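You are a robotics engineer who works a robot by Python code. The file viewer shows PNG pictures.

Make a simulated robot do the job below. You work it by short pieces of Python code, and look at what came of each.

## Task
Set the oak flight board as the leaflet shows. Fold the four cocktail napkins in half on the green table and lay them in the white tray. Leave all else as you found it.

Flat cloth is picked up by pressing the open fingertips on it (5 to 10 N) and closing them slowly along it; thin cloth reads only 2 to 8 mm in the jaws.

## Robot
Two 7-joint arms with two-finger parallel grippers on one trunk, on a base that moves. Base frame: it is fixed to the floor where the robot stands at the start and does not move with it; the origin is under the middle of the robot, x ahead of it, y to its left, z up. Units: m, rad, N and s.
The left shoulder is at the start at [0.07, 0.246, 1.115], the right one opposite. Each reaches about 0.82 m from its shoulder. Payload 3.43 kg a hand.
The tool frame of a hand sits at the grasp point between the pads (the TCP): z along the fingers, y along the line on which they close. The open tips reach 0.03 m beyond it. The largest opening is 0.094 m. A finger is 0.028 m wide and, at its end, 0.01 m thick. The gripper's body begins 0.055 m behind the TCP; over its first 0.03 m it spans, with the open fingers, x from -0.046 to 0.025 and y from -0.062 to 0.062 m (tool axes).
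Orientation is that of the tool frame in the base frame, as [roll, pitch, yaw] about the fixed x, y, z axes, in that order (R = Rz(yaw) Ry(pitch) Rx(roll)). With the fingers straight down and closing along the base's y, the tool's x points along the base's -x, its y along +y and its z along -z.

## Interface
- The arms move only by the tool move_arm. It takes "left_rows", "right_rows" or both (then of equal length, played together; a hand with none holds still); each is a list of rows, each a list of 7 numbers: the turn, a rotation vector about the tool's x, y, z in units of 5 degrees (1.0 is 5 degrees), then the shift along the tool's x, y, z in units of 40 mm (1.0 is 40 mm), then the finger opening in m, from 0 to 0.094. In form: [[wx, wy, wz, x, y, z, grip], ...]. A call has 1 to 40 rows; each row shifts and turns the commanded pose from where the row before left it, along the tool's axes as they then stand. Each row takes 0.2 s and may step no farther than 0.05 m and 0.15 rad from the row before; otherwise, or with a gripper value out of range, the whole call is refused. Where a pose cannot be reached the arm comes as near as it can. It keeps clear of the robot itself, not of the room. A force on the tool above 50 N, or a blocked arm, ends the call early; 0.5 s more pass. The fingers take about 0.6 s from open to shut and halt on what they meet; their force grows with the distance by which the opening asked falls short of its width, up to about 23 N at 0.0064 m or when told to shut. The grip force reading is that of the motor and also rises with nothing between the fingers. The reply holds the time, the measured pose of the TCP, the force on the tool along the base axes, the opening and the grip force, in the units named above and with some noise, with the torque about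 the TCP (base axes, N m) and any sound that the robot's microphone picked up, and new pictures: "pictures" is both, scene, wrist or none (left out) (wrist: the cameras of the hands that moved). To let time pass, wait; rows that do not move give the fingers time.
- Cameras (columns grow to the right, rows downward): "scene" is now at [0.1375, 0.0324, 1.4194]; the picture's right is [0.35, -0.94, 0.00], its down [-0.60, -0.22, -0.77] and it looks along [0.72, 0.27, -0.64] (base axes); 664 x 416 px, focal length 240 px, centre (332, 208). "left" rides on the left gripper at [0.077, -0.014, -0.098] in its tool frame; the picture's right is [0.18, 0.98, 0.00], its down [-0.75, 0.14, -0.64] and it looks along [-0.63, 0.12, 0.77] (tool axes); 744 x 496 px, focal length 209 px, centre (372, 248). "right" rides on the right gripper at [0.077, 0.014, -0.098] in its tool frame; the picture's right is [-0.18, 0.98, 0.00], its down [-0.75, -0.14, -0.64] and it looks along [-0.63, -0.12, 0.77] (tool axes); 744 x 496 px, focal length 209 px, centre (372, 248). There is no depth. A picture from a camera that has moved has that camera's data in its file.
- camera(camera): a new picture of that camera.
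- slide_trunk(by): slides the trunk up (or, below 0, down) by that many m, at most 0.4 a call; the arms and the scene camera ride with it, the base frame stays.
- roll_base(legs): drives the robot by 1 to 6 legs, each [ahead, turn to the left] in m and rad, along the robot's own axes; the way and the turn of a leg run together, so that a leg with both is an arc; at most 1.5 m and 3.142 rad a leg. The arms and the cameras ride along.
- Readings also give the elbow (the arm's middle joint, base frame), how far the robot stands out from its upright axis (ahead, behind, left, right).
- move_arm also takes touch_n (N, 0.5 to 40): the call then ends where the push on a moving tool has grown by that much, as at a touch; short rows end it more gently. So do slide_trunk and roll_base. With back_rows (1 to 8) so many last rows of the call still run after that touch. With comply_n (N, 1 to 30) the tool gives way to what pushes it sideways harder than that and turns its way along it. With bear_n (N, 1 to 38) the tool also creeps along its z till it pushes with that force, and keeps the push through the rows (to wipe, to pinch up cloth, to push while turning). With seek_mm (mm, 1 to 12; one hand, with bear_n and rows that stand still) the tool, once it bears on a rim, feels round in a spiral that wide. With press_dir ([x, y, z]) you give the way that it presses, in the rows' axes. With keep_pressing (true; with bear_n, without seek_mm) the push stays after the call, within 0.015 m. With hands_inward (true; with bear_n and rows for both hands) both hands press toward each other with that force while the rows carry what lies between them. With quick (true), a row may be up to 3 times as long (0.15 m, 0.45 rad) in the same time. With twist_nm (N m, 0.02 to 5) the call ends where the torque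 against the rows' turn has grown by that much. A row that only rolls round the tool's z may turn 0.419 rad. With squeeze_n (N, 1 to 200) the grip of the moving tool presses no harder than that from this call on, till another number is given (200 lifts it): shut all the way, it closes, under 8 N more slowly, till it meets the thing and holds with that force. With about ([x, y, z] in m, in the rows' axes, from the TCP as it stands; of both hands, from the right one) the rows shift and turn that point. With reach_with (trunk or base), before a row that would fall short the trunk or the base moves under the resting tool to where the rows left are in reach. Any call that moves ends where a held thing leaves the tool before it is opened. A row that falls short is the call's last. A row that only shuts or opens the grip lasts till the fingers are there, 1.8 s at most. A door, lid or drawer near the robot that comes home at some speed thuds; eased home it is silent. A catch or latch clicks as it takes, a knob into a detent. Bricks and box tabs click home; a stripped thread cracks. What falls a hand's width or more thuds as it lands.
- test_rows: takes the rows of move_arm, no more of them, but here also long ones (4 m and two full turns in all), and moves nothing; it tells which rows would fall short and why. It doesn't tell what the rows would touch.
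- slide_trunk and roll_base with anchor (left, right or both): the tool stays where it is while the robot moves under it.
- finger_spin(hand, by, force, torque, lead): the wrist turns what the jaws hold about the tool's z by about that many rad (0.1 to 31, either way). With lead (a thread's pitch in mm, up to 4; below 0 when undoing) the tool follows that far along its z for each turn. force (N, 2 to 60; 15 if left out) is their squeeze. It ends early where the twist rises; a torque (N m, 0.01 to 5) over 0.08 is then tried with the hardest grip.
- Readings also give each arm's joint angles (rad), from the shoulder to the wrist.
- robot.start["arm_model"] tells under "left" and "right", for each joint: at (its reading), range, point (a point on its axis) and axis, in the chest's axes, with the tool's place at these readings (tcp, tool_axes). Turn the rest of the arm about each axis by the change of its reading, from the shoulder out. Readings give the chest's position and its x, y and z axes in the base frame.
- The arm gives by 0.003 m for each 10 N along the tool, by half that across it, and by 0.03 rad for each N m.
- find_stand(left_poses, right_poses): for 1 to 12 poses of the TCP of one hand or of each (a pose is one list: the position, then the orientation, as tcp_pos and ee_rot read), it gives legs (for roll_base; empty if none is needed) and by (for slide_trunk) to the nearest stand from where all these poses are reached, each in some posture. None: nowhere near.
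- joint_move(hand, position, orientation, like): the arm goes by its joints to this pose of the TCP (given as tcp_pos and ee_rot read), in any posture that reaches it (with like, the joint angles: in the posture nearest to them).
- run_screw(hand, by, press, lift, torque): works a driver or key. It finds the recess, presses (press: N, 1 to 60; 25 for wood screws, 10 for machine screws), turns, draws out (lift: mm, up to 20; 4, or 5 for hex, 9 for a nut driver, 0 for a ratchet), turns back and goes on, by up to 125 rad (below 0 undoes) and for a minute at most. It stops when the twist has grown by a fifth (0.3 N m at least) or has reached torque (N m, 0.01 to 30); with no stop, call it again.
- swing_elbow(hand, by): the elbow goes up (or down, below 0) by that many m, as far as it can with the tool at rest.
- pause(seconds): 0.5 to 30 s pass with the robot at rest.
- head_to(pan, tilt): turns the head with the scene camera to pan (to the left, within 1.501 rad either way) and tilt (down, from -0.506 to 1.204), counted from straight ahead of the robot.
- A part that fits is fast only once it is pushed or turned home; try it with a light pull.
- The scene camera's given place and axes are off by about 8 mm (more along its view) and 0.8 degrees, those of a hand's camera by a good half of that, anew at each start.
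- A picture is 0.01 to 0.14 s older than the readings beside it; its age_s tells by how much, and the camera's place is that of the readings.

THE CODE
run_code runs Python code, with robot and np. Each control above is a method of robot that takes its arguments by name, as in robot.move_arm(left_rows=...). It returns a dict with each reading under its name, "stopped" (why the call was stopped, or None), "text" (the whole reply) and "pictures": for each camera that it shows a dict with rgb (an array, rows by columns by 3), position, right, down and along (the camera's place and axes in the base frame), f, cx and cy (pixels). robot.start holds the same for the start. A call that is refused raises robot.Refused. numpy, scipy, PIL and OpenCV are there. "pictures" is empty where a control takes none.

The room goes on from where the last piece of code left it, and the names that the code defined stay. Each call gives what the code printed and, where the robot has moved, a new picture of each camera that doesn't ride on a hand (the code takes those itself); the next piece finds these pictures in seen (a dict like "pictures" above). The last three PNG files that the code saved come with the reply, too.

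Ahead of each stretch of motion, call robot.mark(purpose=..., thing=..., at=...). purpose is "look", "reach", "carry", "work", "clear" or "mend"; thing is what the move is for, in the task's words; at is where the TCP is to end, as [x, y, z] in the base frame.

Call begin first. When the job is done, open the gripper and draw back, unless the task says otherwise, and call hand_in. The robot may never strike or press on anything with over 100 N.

Request:
begin()

```text
The code runs in /workdir/runs/start0.
t: 0.0
left_tcp_pos: [0.402, 0.4274, 1.0893]
left_ee_rot: [3.142, 0.0, 3.142]
left_ft_force: [0.0, 0.0, 0.0]
left_wrist_torque: [0.0, 0.0, 0.0]
left_width: 0.094
left_grasp_force: 0.0
left_joint angles: [2.779, -0.288, -0.784, 1.902, 0.899, -1.433, -0.489]
left_elbow: [0.19, 0.184, 1.373]
right_tcp_pos: [0.4244, -0.0068, 1.0954]
right_ee_rot: [3.14, 0.002, 3.14]
right_ft_force: [0.0, 0.0, 0.0]
right_wrist_torque: [0.0, 0.0, 0.0]
right_width: 0.094
right_grasp_force: 0.0
right_joint angles: [2.395, 0.298, 1.166, 1.691, 1.822, 1.698, -2.492]
right_elbow: [0.272, -0.305, 1.316]
trunk travel left (down, up): [-0.695, 0.145]
robot x, y, heading: [0.0015, 0.0007, -0.003]
stands out: [0.48, 0.27, 0.49, 0.37]
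chest position: [0.0002, -0.0, 1.1152]
chest axes: [[1.0, 0.0, -0.0002], [0.0, 1.0, 0.0], [0.0002, 0.0, 1.0]]
head pan, tilt: [0.354, 0.696]
at 0 s; pictures: scene
```

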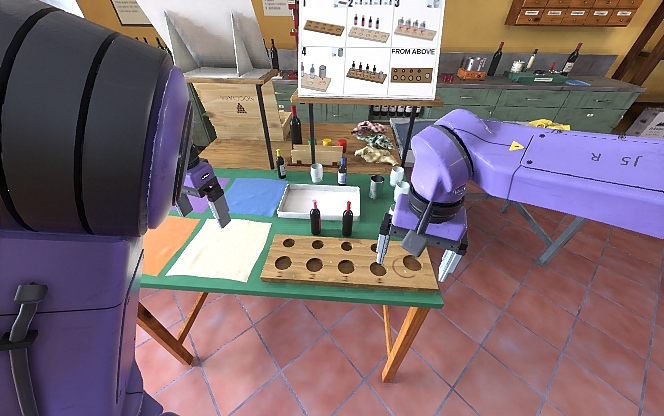

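```python
from PIL import Image
import json
print(robot.start.keys())
print({k:v for k,v in robot.start.items() if k not in('pictures','text')})
def save(p,name,scale=2,crop=None):
    im=Image.fromarray(p['rgb'] if isinstance(p,dict) else p)
    if crop: im=im.crop(crop)
    im=im.resize((int(im.width*scale),int(im.height*scale)),Image.LANCZOS)
    im.save(name)
s0=robot.start['pictures']['scene']
print({k:v for k,v in s0.items() if k!='rgb'})
save(s0,'a.png',3,(130,0,480,330))
L=robot.camera(camera='left')['pictures']['left'];R=robot.camera(camera='right')['pictures']['right']
save(L,'l.png',2);save(R,'r.png',2)
```

```text
dict_keys(['stopped', 'text', 't', 'left_tcp_pos', 'left_ee_rot', 'left_ft_force', 'left_wrist_torque', 'left_width', 'left_grasp_force', 'left_joint angles', 'left_elbow', 'right_tcp_pos', 'right_ee_rot', 'right_ft_force', 'right_wrist_torque', 'right_width', 'right_grasp_force', 'right_joint angles', 'right_elbow', 'trunk travel left (down, up)', 'robot x, y, heading', 'stands out', 'chest position', 'chest axes', 'head pan, tilt', 'pictures', 'arm_model'])
{'stopped': None, 't': 0.0, 'left_tcp_pos': [0.402, 0.4274, 1.0893], 'left_ee_rot': [3.142, 0.0, 3.142], 'left_ft_force': [0.0, 0.0, 0.0], 'left_wrist_torque': [0.0, 0.0, 0.0], 'left_width': 0.094, 'left_grasp_force': 0.0, 'left_joint angles': [2.779, -0.288, -0.784, 1.902, 0.899, -1.433, -0.489], 'left_elbow': [0.19, 0.184, 1.373], 'right_tcp_pos': [0.4244, -0.0068, 1.0954], 'right_ee_rot': [3.14, 0.002, 3.14], 'right_ft_force': [0.0, 0.0, 0.0], 'right_wrist_torque': [0.0, 0.0, 0.0], 'right_width': 0.094, 'right_grasp_force': 0.0, 'right_joint angles': [2.395, 0.298, 1.166, 1.691, 1.822, 1.698, -2.492], 'right_elbow': [0.272, -0.305, 1.316], 'trunk travel left (down, up)': [-0.695, 0.145], 'robot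 x, y, heading': [0.0015, 0.0007, -0.003], 'stands out': [0.48, 0.27, 0.49, 0.37], 'chest position': [0.0002, -0.0, 1.1152], 'chest axes': [[1.0, 0.0, -0.0002], [0.0, 1.0, 0.0], [0.0002, 0.0, 1.0]], 'head pan, tilt': [0.354, 0.696], 'arm_model': {'left': {'at': [2.77874, -0.2885, -0.7833, 1.90311, 0.89972, -1.43326, -0.48817], 'range': [[-1.15192, 2.96706], [-0.40143, 2.56563], [-2.56563, 2.56563], [0.03491, 2.51327], [-2.86234, 2.86234], [-2.86234, 2.86234], [-3.00197, 3.00197]], 'point': [[0.0698, 0.177, 0.0001], [0.0698, 0.2462, 0.0001], [0.0993, 0.2215, 0.0779], [0.19, 0.1839, 0.2577], [0.269, 0.2609, 0.2445], [0.4015, 0.4274, 0.1643], [0.4016, 0.4274, 0.1093]], 'axis': [[0.0, -1.0, 0.0], [-0.935, 0.0, 0.3547], [-0.34, 0.2846, -0.8963], [-0.5883, 0.6792, 0.4388], [-0.5826, -0.7323, 0.3525], [0.4057, -0.7648, 0.5005], [-0.0008, 0.0, 1.0]], 'slides': [False, False, False, False, False, False, False], 'tcp': [0.4017, 0.4274, -0.0257], 'tool_axes': [[-1.0, 0.0001, -0.0008], [0.0001, 1.0, 0.0], [0.0008, 0.0, -1.0]]}, 'right': {'at': [2.39407, 0.29793, 1.16658, 1.69053, 1.82195, 1.69786, -2.49233], 'range': [[-1.15192, 2.96706], [-0.40143, 2.56563], [-2.56563, 2.56563], [0.03491, 2.51327], [-2.86234, 2.86234], [-2.86234, 2.86234], [-3.00197, 3.00197]], 'point': [[0.0698, -0.1771, 0.0001], [0.0698, -0.2463, 0.0001], [0.1262, -0.2718, 0.061], [0.2719, -0.3052, 0.201], [0.3346, -0.2136, 0.2051], [0.4235, -0.0072, 0.1704], [0.4236, -0.0071, 0.1154]], 'axis': [[0.0, -1.0, 0.0], [0.7335, 0.0, -0.6797], [0.6497, -0.2935, 0.7012], [-0.596, 0.376, 0.7096], [0.3909, 0.9077, -0.1526], [-0.5211, 0.6913, -0.5006], [0.0029, 0.0016, -1.0]], 'slides': [False, False, False, False, False, False, False], 'tcp': [0.424, -0.0069, -0.0196], 'tool_axes': [[-1.0, 0.0015, -0.0029], [0.0015, 1.0, 0.0016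], [0.0029, 0.0016, -1.0]]}}}
{'position': array([0.1375, 0.0324, 1.4194]), 'right': array([ 0.3477, -0.9376,  0.    ]), 'down': array([-0.6018, -0.2231, -0.7669]), 'along': array([ 0.719 ,  0.2666, -0.6418]), 'f': 239.8, 'cx': 332.0, 'cy': 208.0, 'age_s': 0.041}
at 0 s; pictures: a.png, l.png, r.png
```

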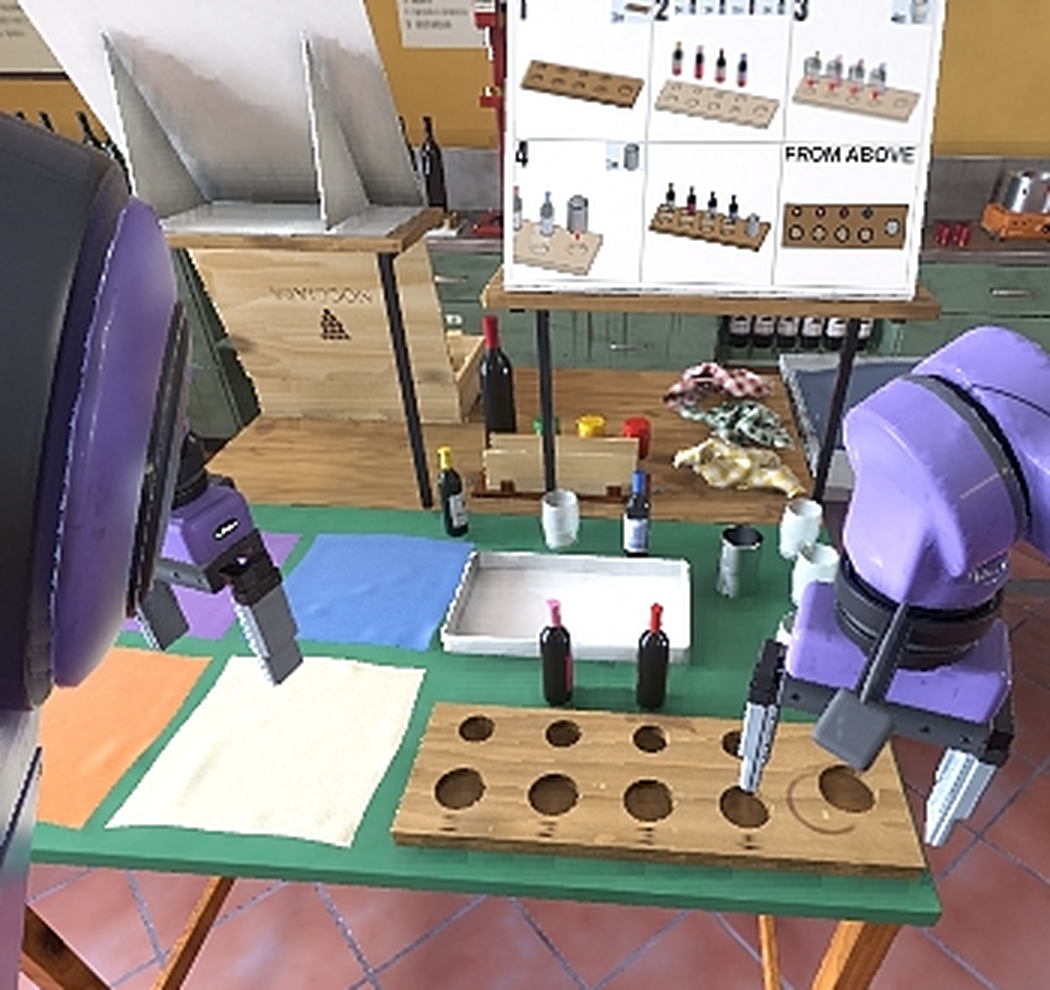

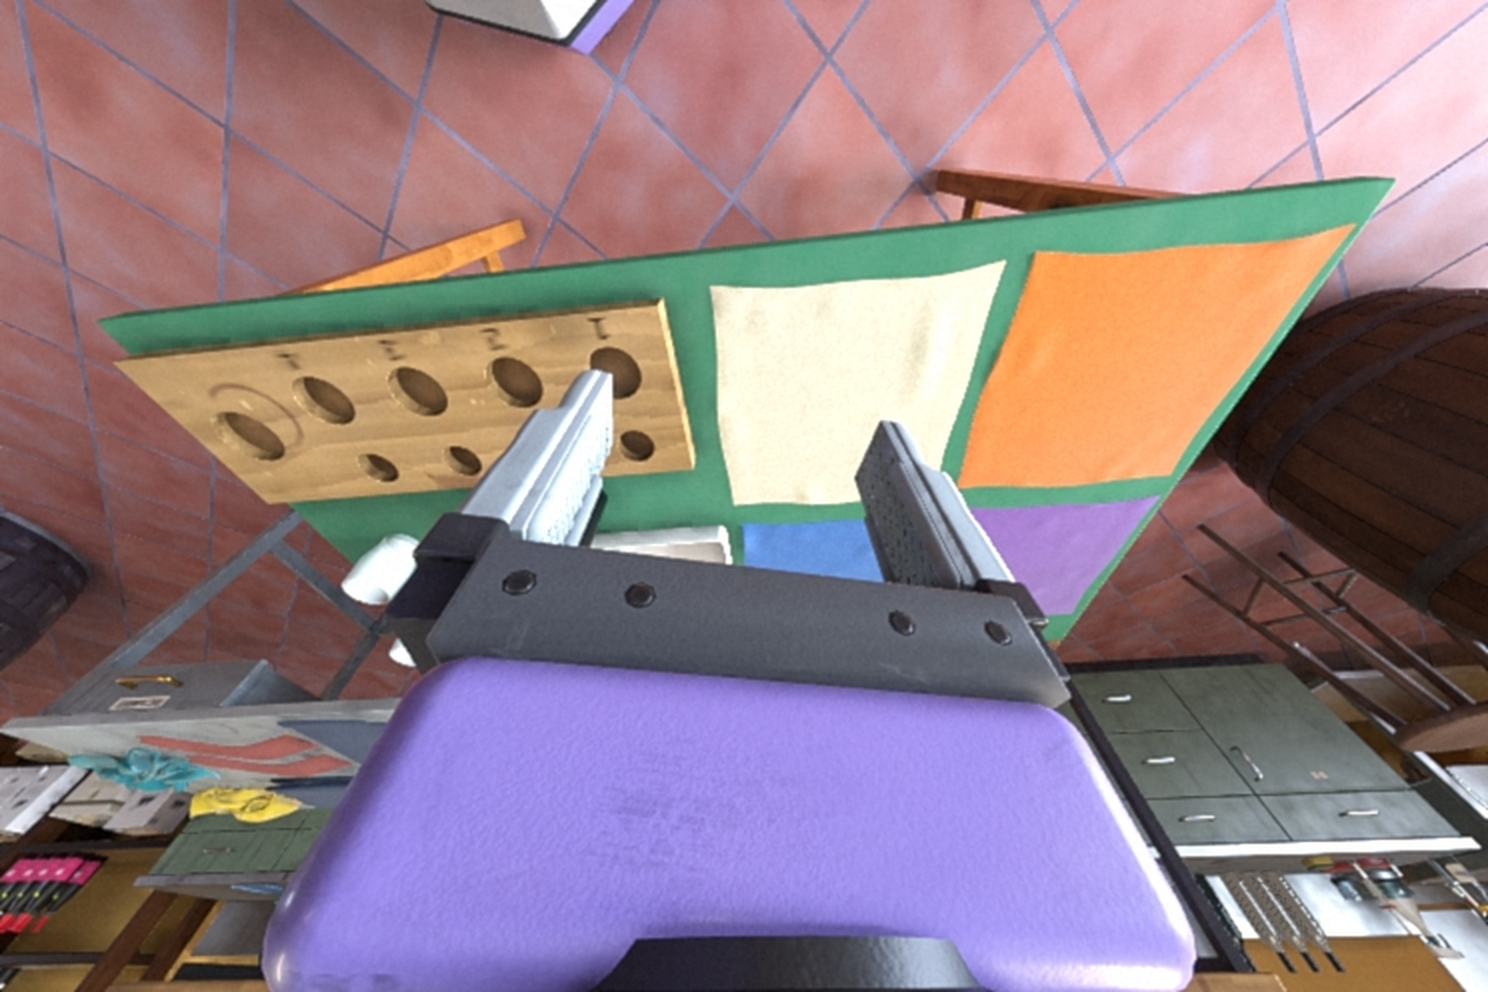

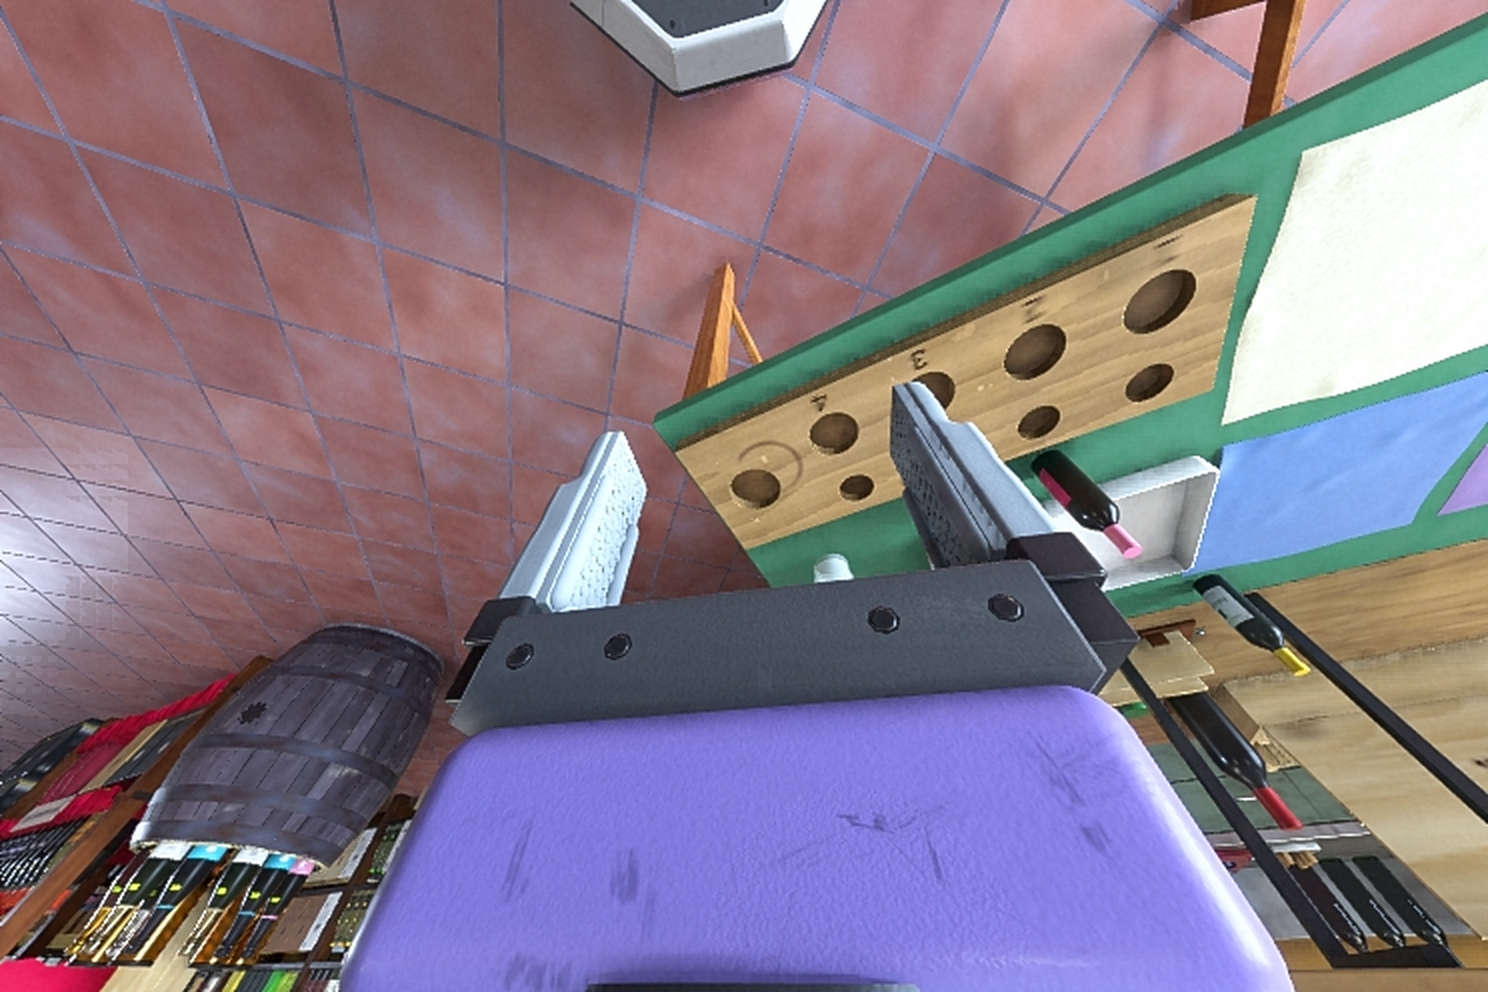

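```python
robot.mark(purpose="look",thing="leaflet",at=[0.4244,-0.0068,1.0954])
r=robot.head_to(pan=0.2,tilt=0.15)
print(r['text'])
s1=r['pictures']['scene']
save(s1,'a.png',2)
```

```text
t: 1.4
left_tcp_pos: [0.402, 0.4275, 1.0893]
left_ee_rot: [3.142, 0.0, 3.142]
left_ft_force: [-0.3, 0.0, -0.1]
left_wrist_torque: [0.0, -0.04, -0.01]
left_width: 0.094
left_grasp_force: 0.0
left_joint angles: [2.779, -0.288, -0.784, 1.902, 0.899, -1.433, -0.489]
left_elbow: [0.19, 0.184, 1.373]
right_tcp_pos: [0.4244, -0.0067, 1.0954]
right_ee_rot: [3.14, 0.002, 3.14]
right_ft_force: [0.0, -0.2, -0.1]
right_wrist_torque: [0.02, -0.01, 0.01]
right_width: 0.094
right_grasp_force: 0.0
right_joint angles: [2.395, 0.298, 1.166, 1.691, 1.822, 1.698, -2.492]
right_elbow: [0.272, -0.305, 1.316]
trunk travel left (down, up): [-0.695, 0.145]
robot x, y, heading: [0.0015, 0.0007, -0.003]
stands out: [0.48, 0.27, 0.49, 0.37]
chest position: [0.0001, 0.0001, 1.1152]
chest axes: [[1.0, 0.0, -0.0001], [0.0, 1.0, -0.0001], [0.0001, 0.0001, 1.0]]
head pan, tilt: [0.201, 0.15]
at 1 s; pictures: scene, a.png
```

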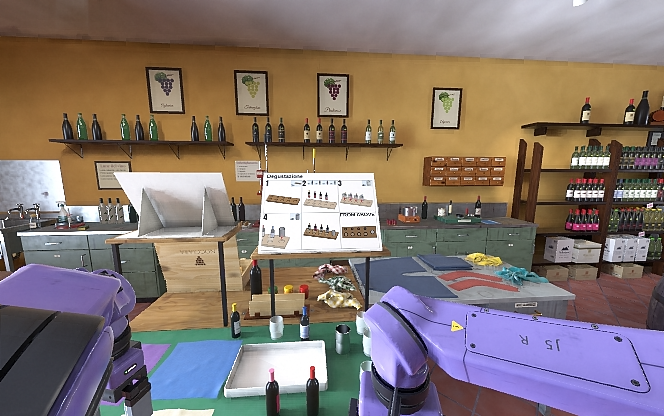

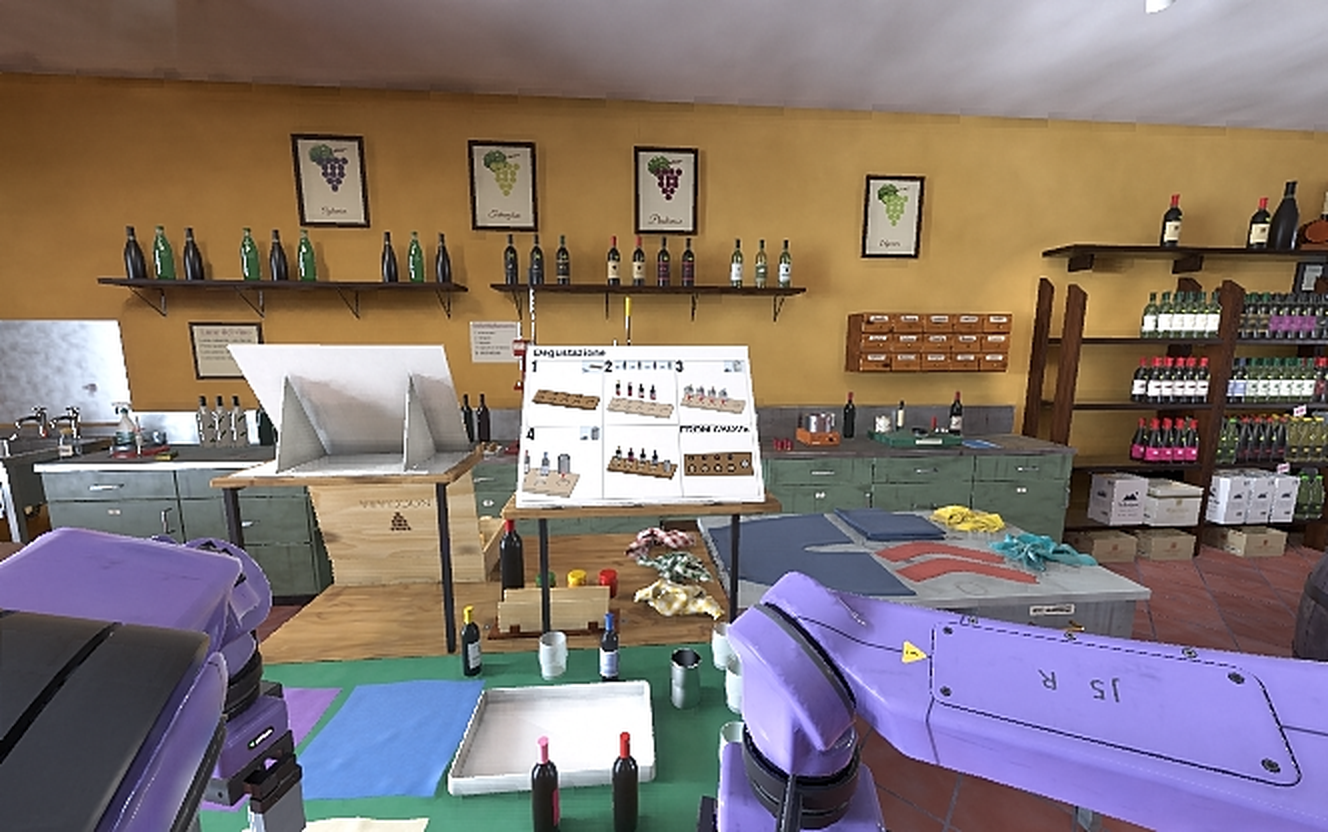

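```python
def stack(cam,n=6):
    ps=[robot.camera(camera=cam)['pictures'][cam] for i in range(n)]
    p=dict(ps[-1]); p['rgb']=np.mean([q['rgb'].astype(float) for q in ps],0).round().astype(np.uint8)
    return p
s1=stack('scene',6)
save(s1,'a.png',9,(250,165,390,260))
save(s0,'b.png',9,(290,0,450,105))
```

```text
at 1 s; pictures: a.png, b.png
```

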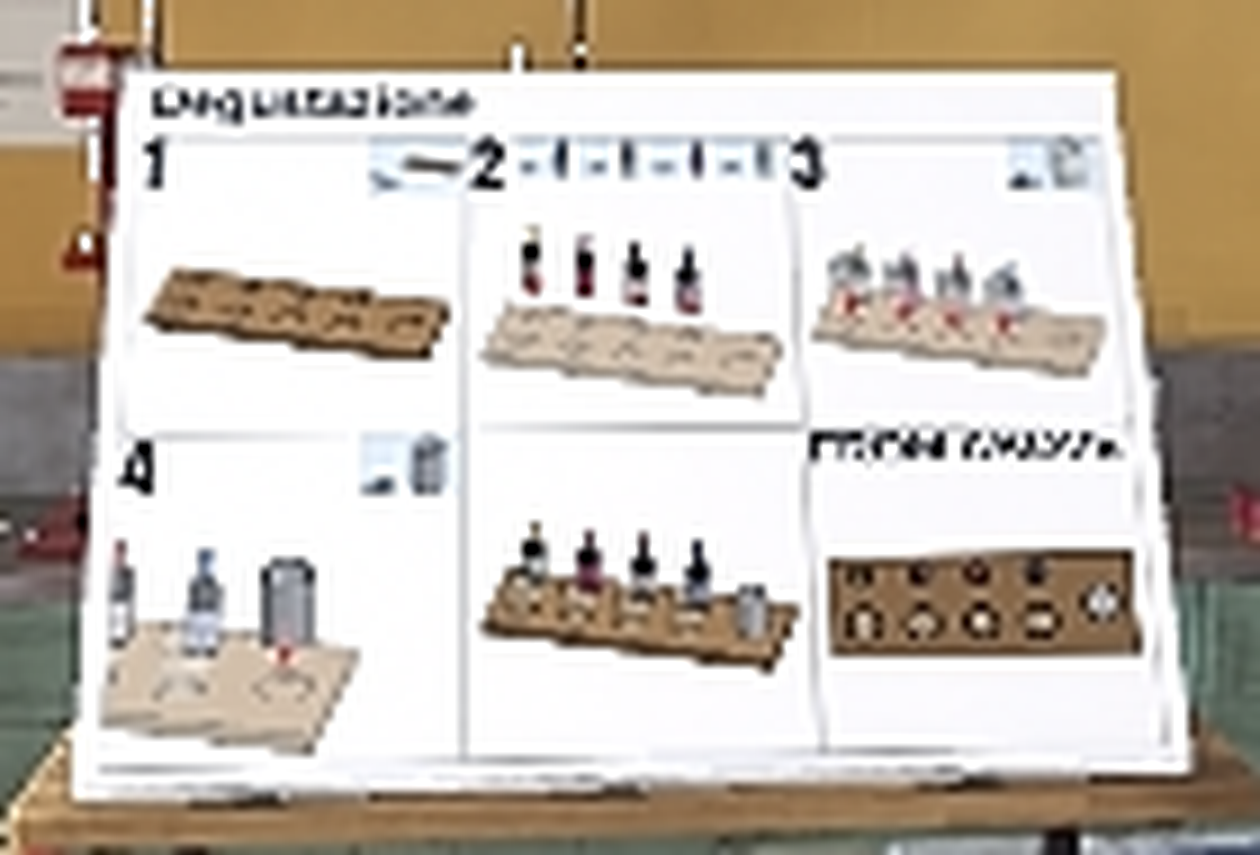

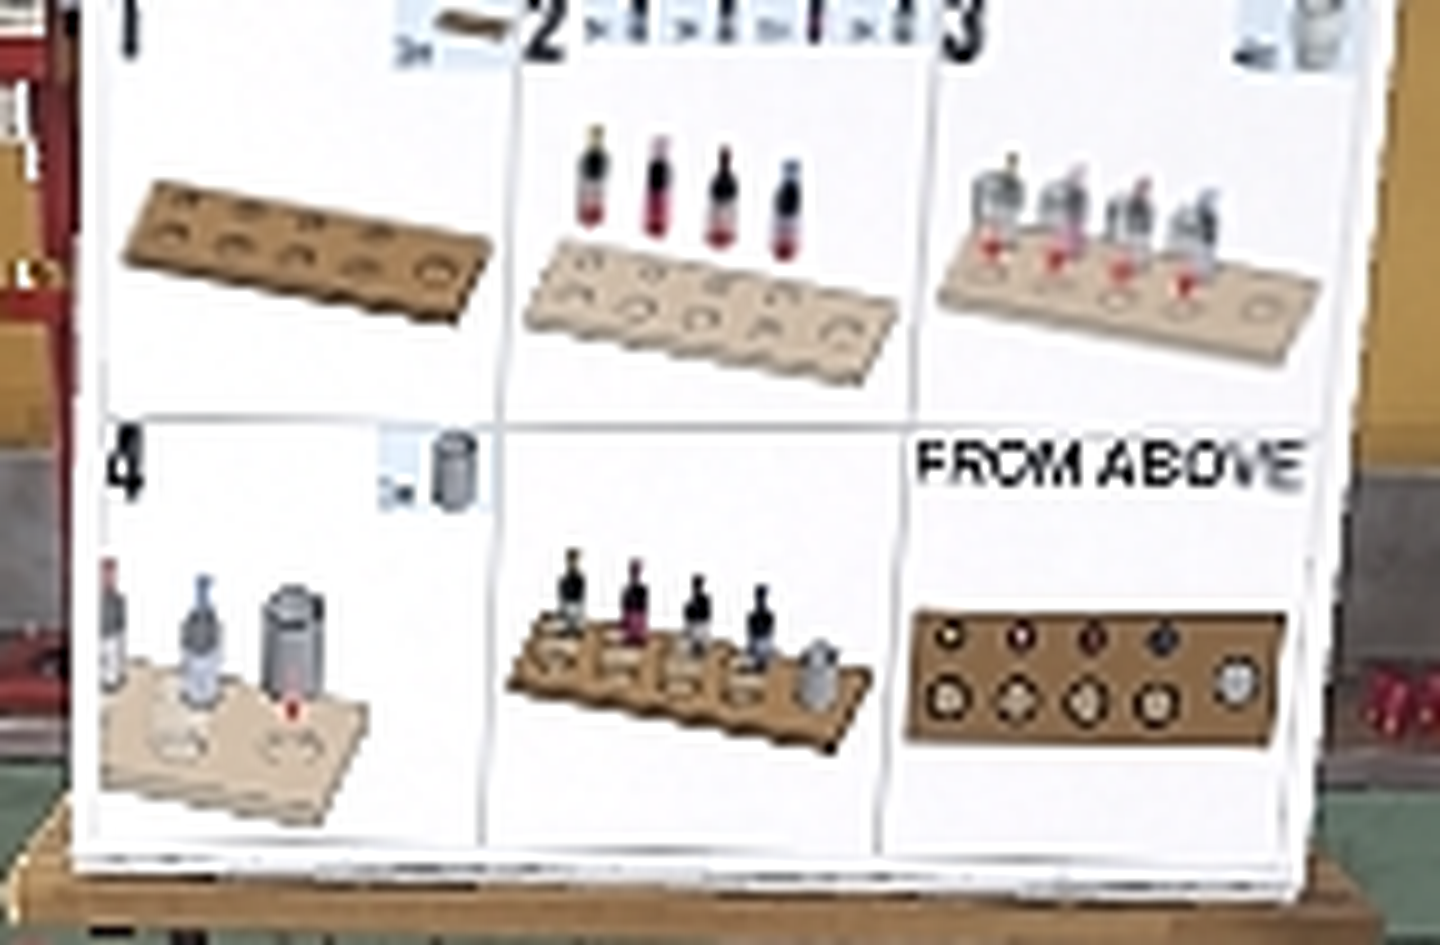

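```python
from scipy.spatial.transform import Rotation as Rot
np.set_printoptions(precision=4,suppress=True)
def ray(p,u,v):
    d=np.array(p['along'])+np.array(p['right'])*(u-p['cx'])/p['f']+np.array(p['down'])*(v-p['cy'])/p['f']
    return np.array(p['position']),d/np.linalg.norm(d)
def onz(p,u,v,z):
    o,d=ray(p,u,v); return o+d*(z-o[2])/d[2]
def proj(p,X):
    X=np.asarray(X,float)-np.array(p['position'])
    a=X@np.array(p['along'])
    return np.stack([p['cx']+p['f']*(X@np.array(p['right']))/a,p['cy']+p['f']*(X@np.array(p['down']))/a],-1)
def tri(obs):
    A=np.zeros((3,3));b=np.zeros(3)
    for p,u,v in obs:
        o,d=ray(p,u,v);M=np.eye(3)-np.outer(d,d);A+=M;b+=M@o
    X=np.linalg.solve(A,b)
    return X,[np.round(proj(p,X)-[u,v],1).tolist() for p,u,v in obs]
S={'B1':(283.3,263),'B2':(314.3,265),'B3':(346,267),'B4':(378,268.7),'B5':(412,263.3),'s1':(288.7,243),'s2':(317.7,244.7),'s3':(346.3,246.3)}
RR={'B1':(1160,301),'B2':(1034,351),'B4':(834,433),'B5':(756,489),'s1':(1149,382),'s2':(1038,422),'s4':(856,487)}
LL={'B2':(514,382),'B3':(418,391),'B4':(324,400),'B5':(250,436),'s1':(637,445),'s3':(462,460),'s4':(378,467)}
for k in ['B1','B2','B3','B4','B5','s1','s2','s3','s4']:
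    obs=[]
    if k in S: obs.append((s0,*S[k]))
    if k in RR: obs.append((R,RR[k][0]/2,RR[k][1]/2))
    if k in LL: obs.append((L,LL[k][0]/2,LL[k][1]/2))
    print(k,*tri(obs))
print(L['position'],R['position'])
```

```text
B1 [0.5102 0.3287 0.8232] [[-0.0, -0.2], [-0.2, -0.3]]
B2 [0.5319 0.2351 0.8254] [[0.1, 0.7], [0.4, -1.6], [-0.1, 2.5]]
B3 [0.5566 0.1446 0.825 ] [[-0.4, 1.1], [-0.3, 1.8]]
B4 [0.5837 0.0545 0.8263] [[-0.4, 0.8], [-0.4, -1.0], [-0.3, 2.5]]
B5 [ 0.6403 -0.0368  0.8262] [[-0.6, 0.3], [-0.9, -1.1], [-0.2, 2.0]]
s1 [0.5825 0.3482 0.8254] [[0.1, 0.8], [0.5, -1.9], [-0.1, 2.8]]
s2 [0.6146 0.2593 0.8222] [[0.0, -0.0], [-0.1, -0.1]]
s3 [0.6312 0.1675 0.8274] [[-0.3, 1.1], [-0.3, 1.7]]
s4 [0.6586 0.0756 0.8254] [[-0.3, -1.5], [-0.2, 1.6]]
[0.3248 0.413  1.1863] [0.3476 0.0062 1.1936]
at 1 s; pictures: none, as the robot has not moved
```

```python
import cv2
TH=0.262
def T2B(a,b,z=0):  # table frame: a = depth (away), b = left
    c,s=np.cos(TH),np.sin(TH); return np.array([c*a-s*b,s*a+c*b,z+0*a])
def B2T(X):
    c,s=np.cos(TH),np.sin(TH); return np.array([c*X[0]+s*X[1],-s*X[0]+c*X[1],X[2]])
def ortho(p,z,ar=(0.42,1.15),br=(-0.4,0.95),res=0.001,grid=0.1,name=None):
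    A,Bb=np.meshgrid(np.arange(ar[1],ar[0],-res),np.arange(br[1],br[0],-res),indexing='ij')
    X=np.moveaxis(T2B(A,Bb,z),0,-1)
    uv=proj(p,X).astype(np.float32)-0.5
    dep=(X-np.array(p['position']))@np.array(p['along'])
    uv[dep<0.01]=-10
    im=cv2.remap(np.ascontiguousarray(p['rgb']),uv[...,0],uv[...,1],cv2.INTER_CUBIC)
    if grid:
        ov=im.copy()
        for a in np.arange(np.ceil(ar[0]/grid)*grid,ar[1],grid):
            y=int(round((ar[1]-a)/res)); cv2.line(ov,(0,y),(im.shape[1],y),(0,255,255),1); cv2.putText(im,'%.2f'%a,(2,y-2),0,0.45,(255,255,0),1);cv2.putText(ov,'%.2f'%a,(2,y-2),0,0.45,(255,255,0),1)
        for b in np.arange(np.ceil(br[0]/grid)*grid,br[1],grid):
            x=int(round((br[1]-b)/res)); cv2.line(ov,(x,0),(x,im.shape[0]),(0,255,255),1); cv2.putText(im,'%.2f'%b,(x+2,14),0,0.45,(255,255,0),1);cv2.putText(ov,'%.2f'%b,(x+2,14),0,0.45,(255,255,0),1)
        im=(im*0.65+ov*0.35).astype(np.uint8)
    if name: Image.fromarray(im).save(name)
    return im
# table corners
print(tri([(s0,130+940/3,912/3),(L,101/2,322/2),(R,654/2,424/2)]))
print(tri([(s0,130+425/3,670/3),(L,734/2,505/2),(R,1224/2,424/2)]))
print(tri([(s0,130+352/3,845/3),(L,710/2,286/2),(R,1303/2,150/2)]))
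print(tri([(s0,130+108/3,826/3),(L,1005/2,261/2)]))
ortho(s0,0.803,name='a.png');ortho(L,0.803,name='b.png');ortho(R,0.803,name='c.png');
```

```text
(array([ 0.5535, -0.1335,  0.7992]), [[-1.1, 0.3], [0.5, 2.2], [-1.4, -0.8]])
(array([0.6612, 0.463 , 0.8067]), [[0.2, 0.6], [-0.0, 2.2], [0.2, -1.7]])
(array([0.4232, 0.4015, 0.8052]), [[-0.1, 0.8], [-0.4, 2.9], [1.7, -2.4]])
(array([0.3539, 0.6245, 0.8231]), [[0.7, -0.2], [1.2, -0.8]])
at 1 s; pictures: a.png, b.png, c.png
```

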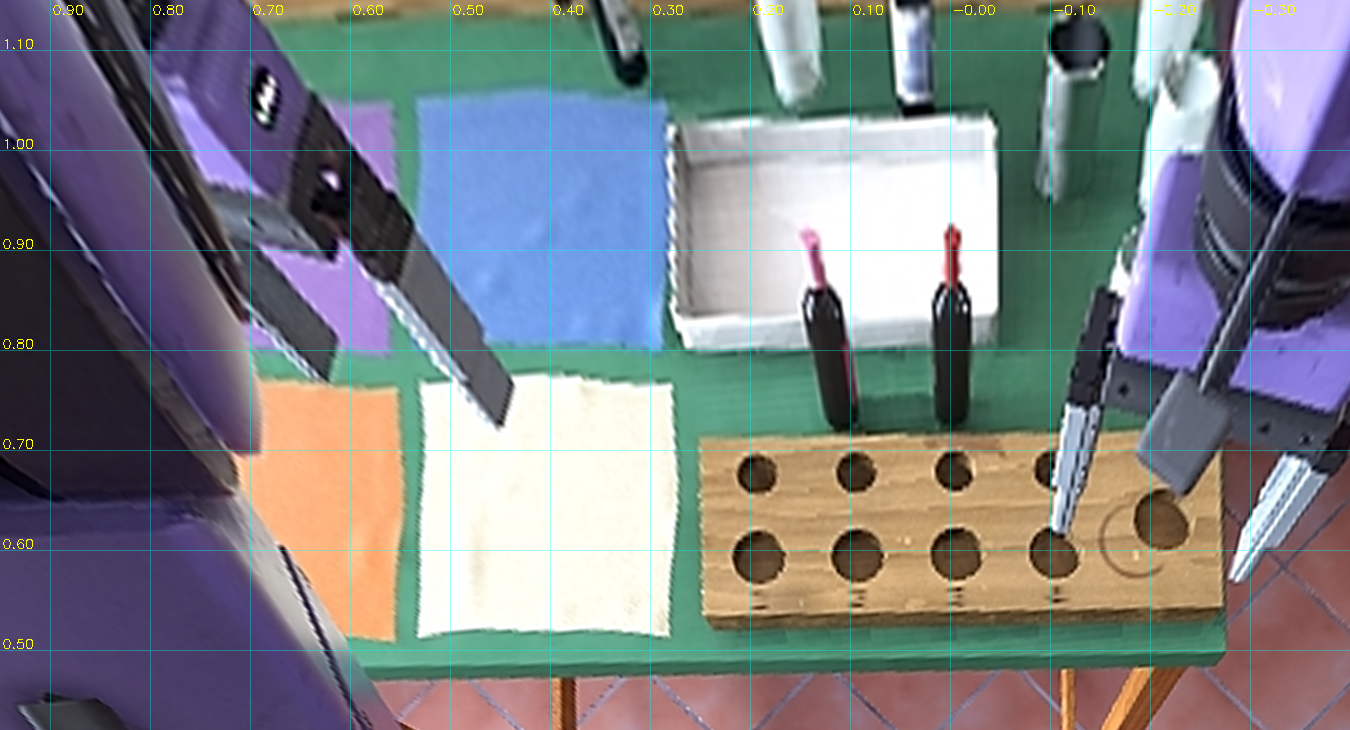

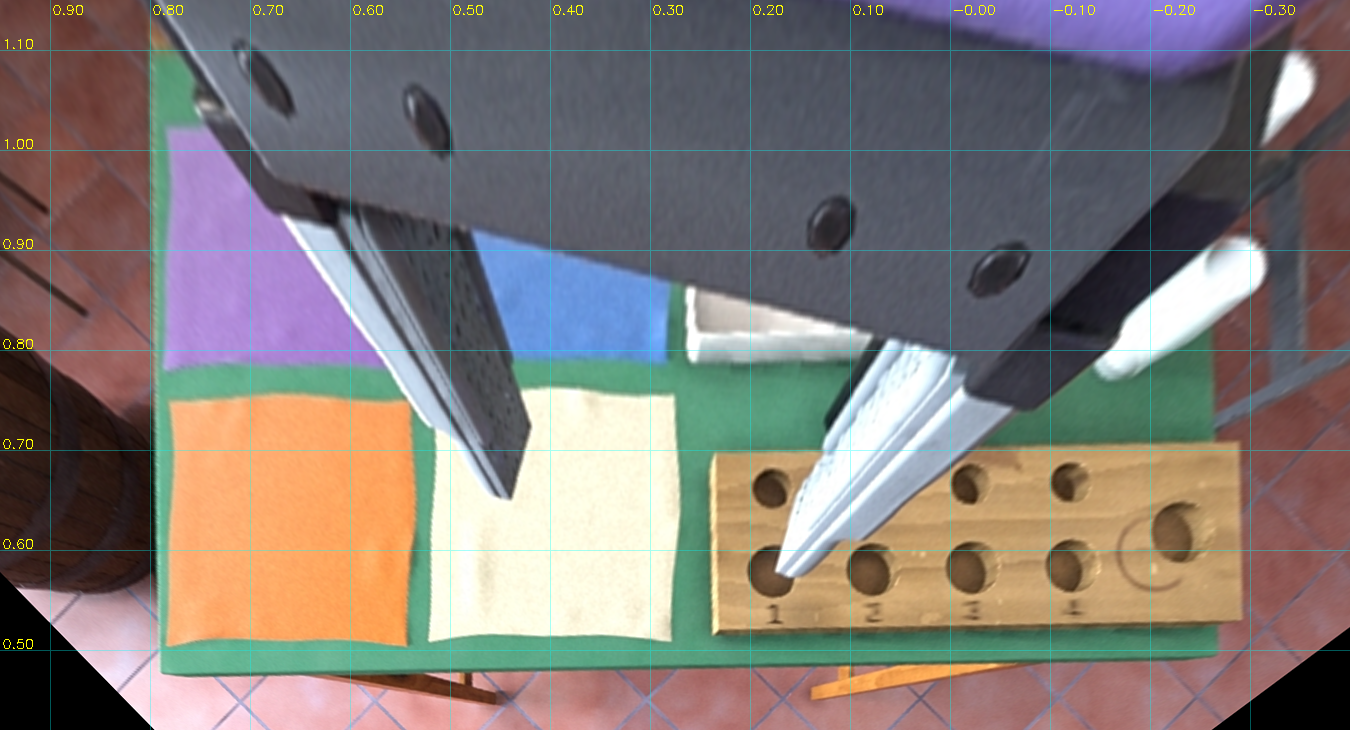

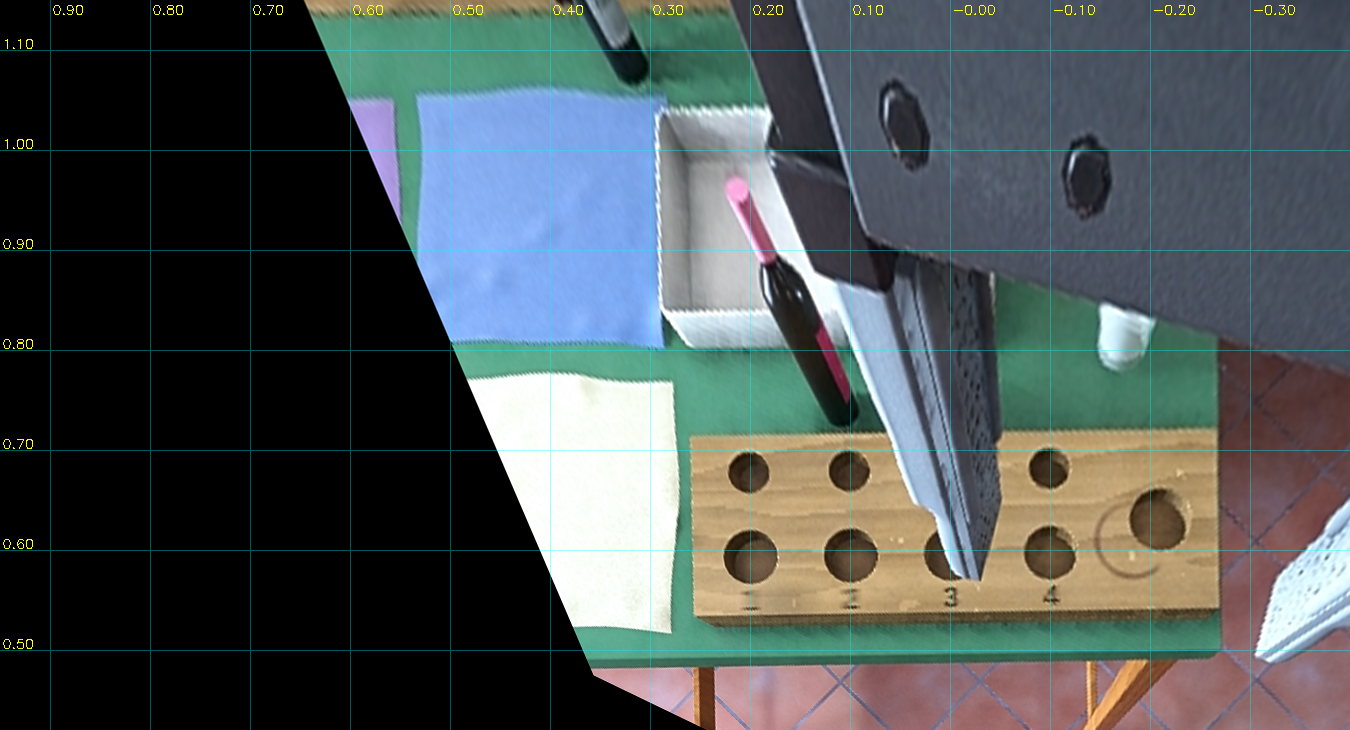

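```python
for nm,p,pts in [('R',R,[(678,95),(797,68),(575,5),(675,40),(795,25)]),('L',L,[(583,52),(430,5),(565,35),(630,2)])]:
    for u,v in pts: print(nm,u,v,onz(p,u/2,v/2,0.03),onz(p,u/2,v/2,0.25))
print('legs',B2T(tri([(s0,386,381),(R,727/2,266/2),(L,521/2,228/2)])[0]),tri([(s0,386,381),(R,727/2,266/2),(L,521/2,228/2)])[1])
print(B2T(tri([(s0,190,363),(L,938/2,183/2)])[0]),B2T(onz(s0,190,363,0)))
TH=0.276
def pose(a,b,z,pitch=0,yaw=0):
    # fingers down, leaning away from robot by pitch; yaw relative to the table
    Rm=Rot.from_euler('z',TH+yaw)*Rot.from_euler('y',-pitch)*Rot.from_matrix(np.diag([-1.,1,-1]))
    return T2B(a,b,z),Rm
def plist(P): return list(map(float,P[0]))+list(map(float,P[1].as_euler('xyz')))
print(pose(1,0,1,0.5)[1].as_matrix())
for pt in [0,0.4,0.8,1.2]:
    r=robot.find_stand(left_poses=[plist(pose(1.08,0.31,0.9,pt)),plist(pose(0.66,0.17,0.92,pt))],right_poses=[plist(pose(1.07,-0.21,0.86,pt)),plist(pose(0.58,-0.11,0.87,pt))])
    print(pt,r['text'])
```

```text
R 678 95 [ 0.2485 -0.1073  0.03  ] [ 0.2672 -0.0859  0.25  ]
R 797 68 [0.2552 0.1321 0.03  ] [0.2727 0.1083 0.25  ]
R 575 5 [ 0.0987 -0.2582  0.03  ] [ 0.1457 -0.2082  0.25  ]
R 675 40 [ 0.1748 -0.0913  0.03  ] [ 0.2075 -0.0729  0.25  ]
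R 795 25 [0.1982 0.1345 0.03  ] [0.2265 0.1102 0.25  ]
L 583 52 [0.2465 0.0859 0.03  ] [0.2614 0.1481 0.25  ]
L 430 5 [ 0.2366 -0.1841  0.03  ] [ 0.2534 -0.0705  0.25  ]
L 565 35 [0.2301 0.0541 0.03  ] [0.2481 0.1224 0.25  ]
L 630 2 [0.1666 0.1735 0.03  ] [0.1967 0.2191 0.25  ]
legs [ 0.5293 -0.2304  0.0027] [[-1.3, -1.3], [-1.6, -0.1], [0.1, -0.3]]
[0.5107 0.7493 0.0254] [0.5098 0.7722 0.    ]
[[-0.8444 -0.2725  0.4613]
 [-0.2391  0.9622  0.1306]
 [-0.4794  0.     -0.8776]]
0 legs: None
by: None
0.4 legs: None
by: None
0.8 legs: None
by: None
1.2 legs: [[0.0, 0.541], [0.4373, 0.0], [0.0, -0.279]]
by: 0.1
at 1 s; pictures: scene
```

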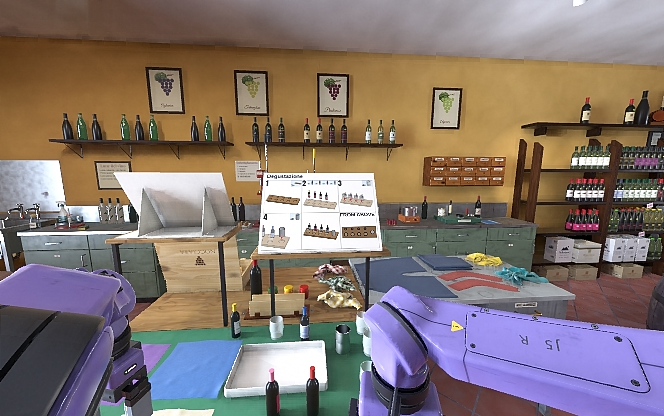

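```python
from scipy.optimize import least_squares
AM=robot.start['arm_model']
def rodr(ax,t):
    K=np.array([[0,-ax[2],ax[1]],[ax[2],0,-ax[0]],[-ax[1],ax[0],0]]); return np.eye(3)+np.sin(t)*K+(1-np.cos(t))*K@K
MM={h:dict(at=np.array(m['at']),rng=np.array(m['range']),pt=np.array(m['point']),ax=np.array([np.array(a)/np.linalg.norm(a) for a in m['axis']]),tcp=np.array(m['tcp']),R=Rot.from_matrix(np.array(m['tool_axes']).T).as_matrix()) for h,m in AM.items()}
def fk(h,q):
    m=MM[h];Rm=np.eye(3);t=np.zeros(3);pts=[];axs=[]
    for i in range(7):
        pts.append(Rm@m['pt'][i]+t);axs.append(Rm@m['ax'][i])
        Ri=rodr(m['ax'][i],q[i]-m['at'][i]);ti=m['pt'][i]-Ri@m['pt'][i]
        t=Rm@ti+t;Rm=Rm@Ri
    return Rm@m['tcp']+t,Rm@m['R'],np.array(pts),np.array(axs)
def ik(h,p,Rm,q0,it=60,marg=0.03):
    m=MM[h];q=np.array(q0,float)
    for k in range(it):
        P,Q,pts,axs=fk(h,q)
        e=np.r_[p-P,0.25*Rot.from_matrix(Rm@Q.T).as_rotvec()]
        if np.linalg.norm(e)<2e-4: break
        J=np.vstack([np.cross(axs,P-pts).T,0.25*axs.T])
        fr=np.ones(7)
        for _ in range(2):
            Jf=J*fr
            dq=Jf.T@np.linalg.solve(Jf@Jf.T+1e-4*np.eye(6),e)
            dq*=min(1,0.3/max(np.abs(dq).max(),1e-9))
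            bad=((q+dq<m['rng'][:,0]+marg)&(q<=m['rng'][:,0]+marg+1e-6))|((q+dq>m['rng'][:,1]-marg)&(q>=m['rng'][:,1]-marg-1e-6))
            if not bad.any(): break
            fr[bad]=0
        q=np.clip(q+dq,m['rng'][:,0]+marg,m['rng'][:,1]-marg)
    return q,np.linalg.norm(e)
qL=np.array(robot.start['left_joint angles']);qR=np.array(robot.start['right_joint angles'])
def Rt(pitch=0,yaw=0,roll=0): return (Rot.from_euler('z',yaw)*Rot.from_euler('y',-pitch)*Rot.from_euler('x',roll)).as_matrix()@np.diag([-1.,1,-1])
# max and min reach in chest frame, continuing from present posture
for h,q0,y in [('left',qL,0.3),('right',qR,-0.2)]:
  for dz in [-0.1,-0.22,-0.35]:
    for pt in [0,0.4,0.8,1.2]:
        Rm=Rt(pt); q,e=ik(h,np.array([0.45,y,dz]),Rm,q0,200); qs=q.copy(); x=0.45
        if e>1e-3: print(h,dz,pt,'no');continue
        while True:
            q2,e=ik(h,np.array([x+0.01,y,dz]),Rm,q)
            if e>1e-3: break
            q=q2;x+=0.01
        xmax=x;q=qs;x=0.45
        while x>0.1:
            q2,e=ik(h,np.array([x-0.01,y,dz]),Rm,q)
            if e>1e-3: break
            q=q2;x-=0.01
        print(h,dz,pt,round(x,2),round(xmax,2),qs.round(2))
```

```text
left -0.1 0 0.4 0.68 [ 2.78 -0.36 -0.37  1.98  0.87 -1.18 -0.24]
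left -0.1 0.4 no
left -0.1 0.8 no
left -0.1 1.2 no
left -0.22 0 0.33 0.69 [ 2.49 -0.37 -0.37  2.02  1.02 -0.87 -0.51]
left -0.22 0.4 0.4 0.76 [ 2.69 -0.01 -0.18  2.29  1.52 -0.17 -1.55]
left -0.22 0.8 no
left -0.22 1.2 no
left -0.35 0 0.27 0.67 [ 2.13 -0.26 -0.32  1.89  1.15 -0.57 -0.76]
left -0.35 0.4 0.33 0.74 [ 2.23  0.69  0.13  2.13  0.6   0.52 -1.46]
left -0.35 0.8 0.34 0.79 [ 1.99  1.1   0.31  2.23 -0.3   0.96 -1.35]
left -0.35 1.2 no
right -0.1 0 0.31 0.56 [ 2.43  0.81  0.85  1.98  1.6   1.61 -2.72]
right -0.1 0.4 0.39 0.71 [ 2.58  0.94  0.76  2.27  1.29  1.33 -2.35]
right -0.1 0.8 no
right -0.1 1.2 no
right -0.22 0 0.33 0.61 [ 2.21  0.78  0.75  2.02  1.5   1.29 -2.52]
right -0.22 0.4 0.4 0.74 [ 2.36  0.83  0.59  2.3   1.01  1.04 -1.99]
right -0.22 0.8 0.45 0.82 [ 2.37  0.77  0.43  2.48  0.21  1.14 -1.4 ]
right -0.22 1.2 no
right -0.35 0 0.27 0.62 [ 1.92  0.65  0.66  1.89  1.4   0.98 -2.33]
right -0.35 0.4 0.34 0.73 [ 2.    0.65  0.51  2.13  0.63  0.86 -1.56]
right -0.35 0.8 0.35 0.79 [ 1.9   0.58  0.42  2.23 -0.19  1.24 -1.11]
right -0.35 1.2 0.28 0.8 [ 1.75  0.28  0.27  2.15 -0.69  1.88 -0.97]
at 1 s; pictures: none, as the robot has not moved
```

```python
robot.mark(purpose="look",thing="green table and room for the base",at=[0.4244,-0.0068,1.0954])
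r=robot.head_to(pan=0.2,tilt=1.15)
s2=r['pictures']['scene'];print({k:v for k,v in s2.items() if k!='rgb'})
save(s2,'a.png',2)
```

```text
{'position': array([0.1127, 0.0128, 1.3832]), 'right': array([ 0.1988, -0.98  ,  0.    ]), 'down': array([-0.8946, -0.1815, -0.4083]), 'along': array([ 0.4002,  0.0811, -0.9128]), 'f': 239.8, 'cx': 332.0, 'cy': 208.0, 'age_s': 0.015}
at 3 s; pictures: scene, a.png
```

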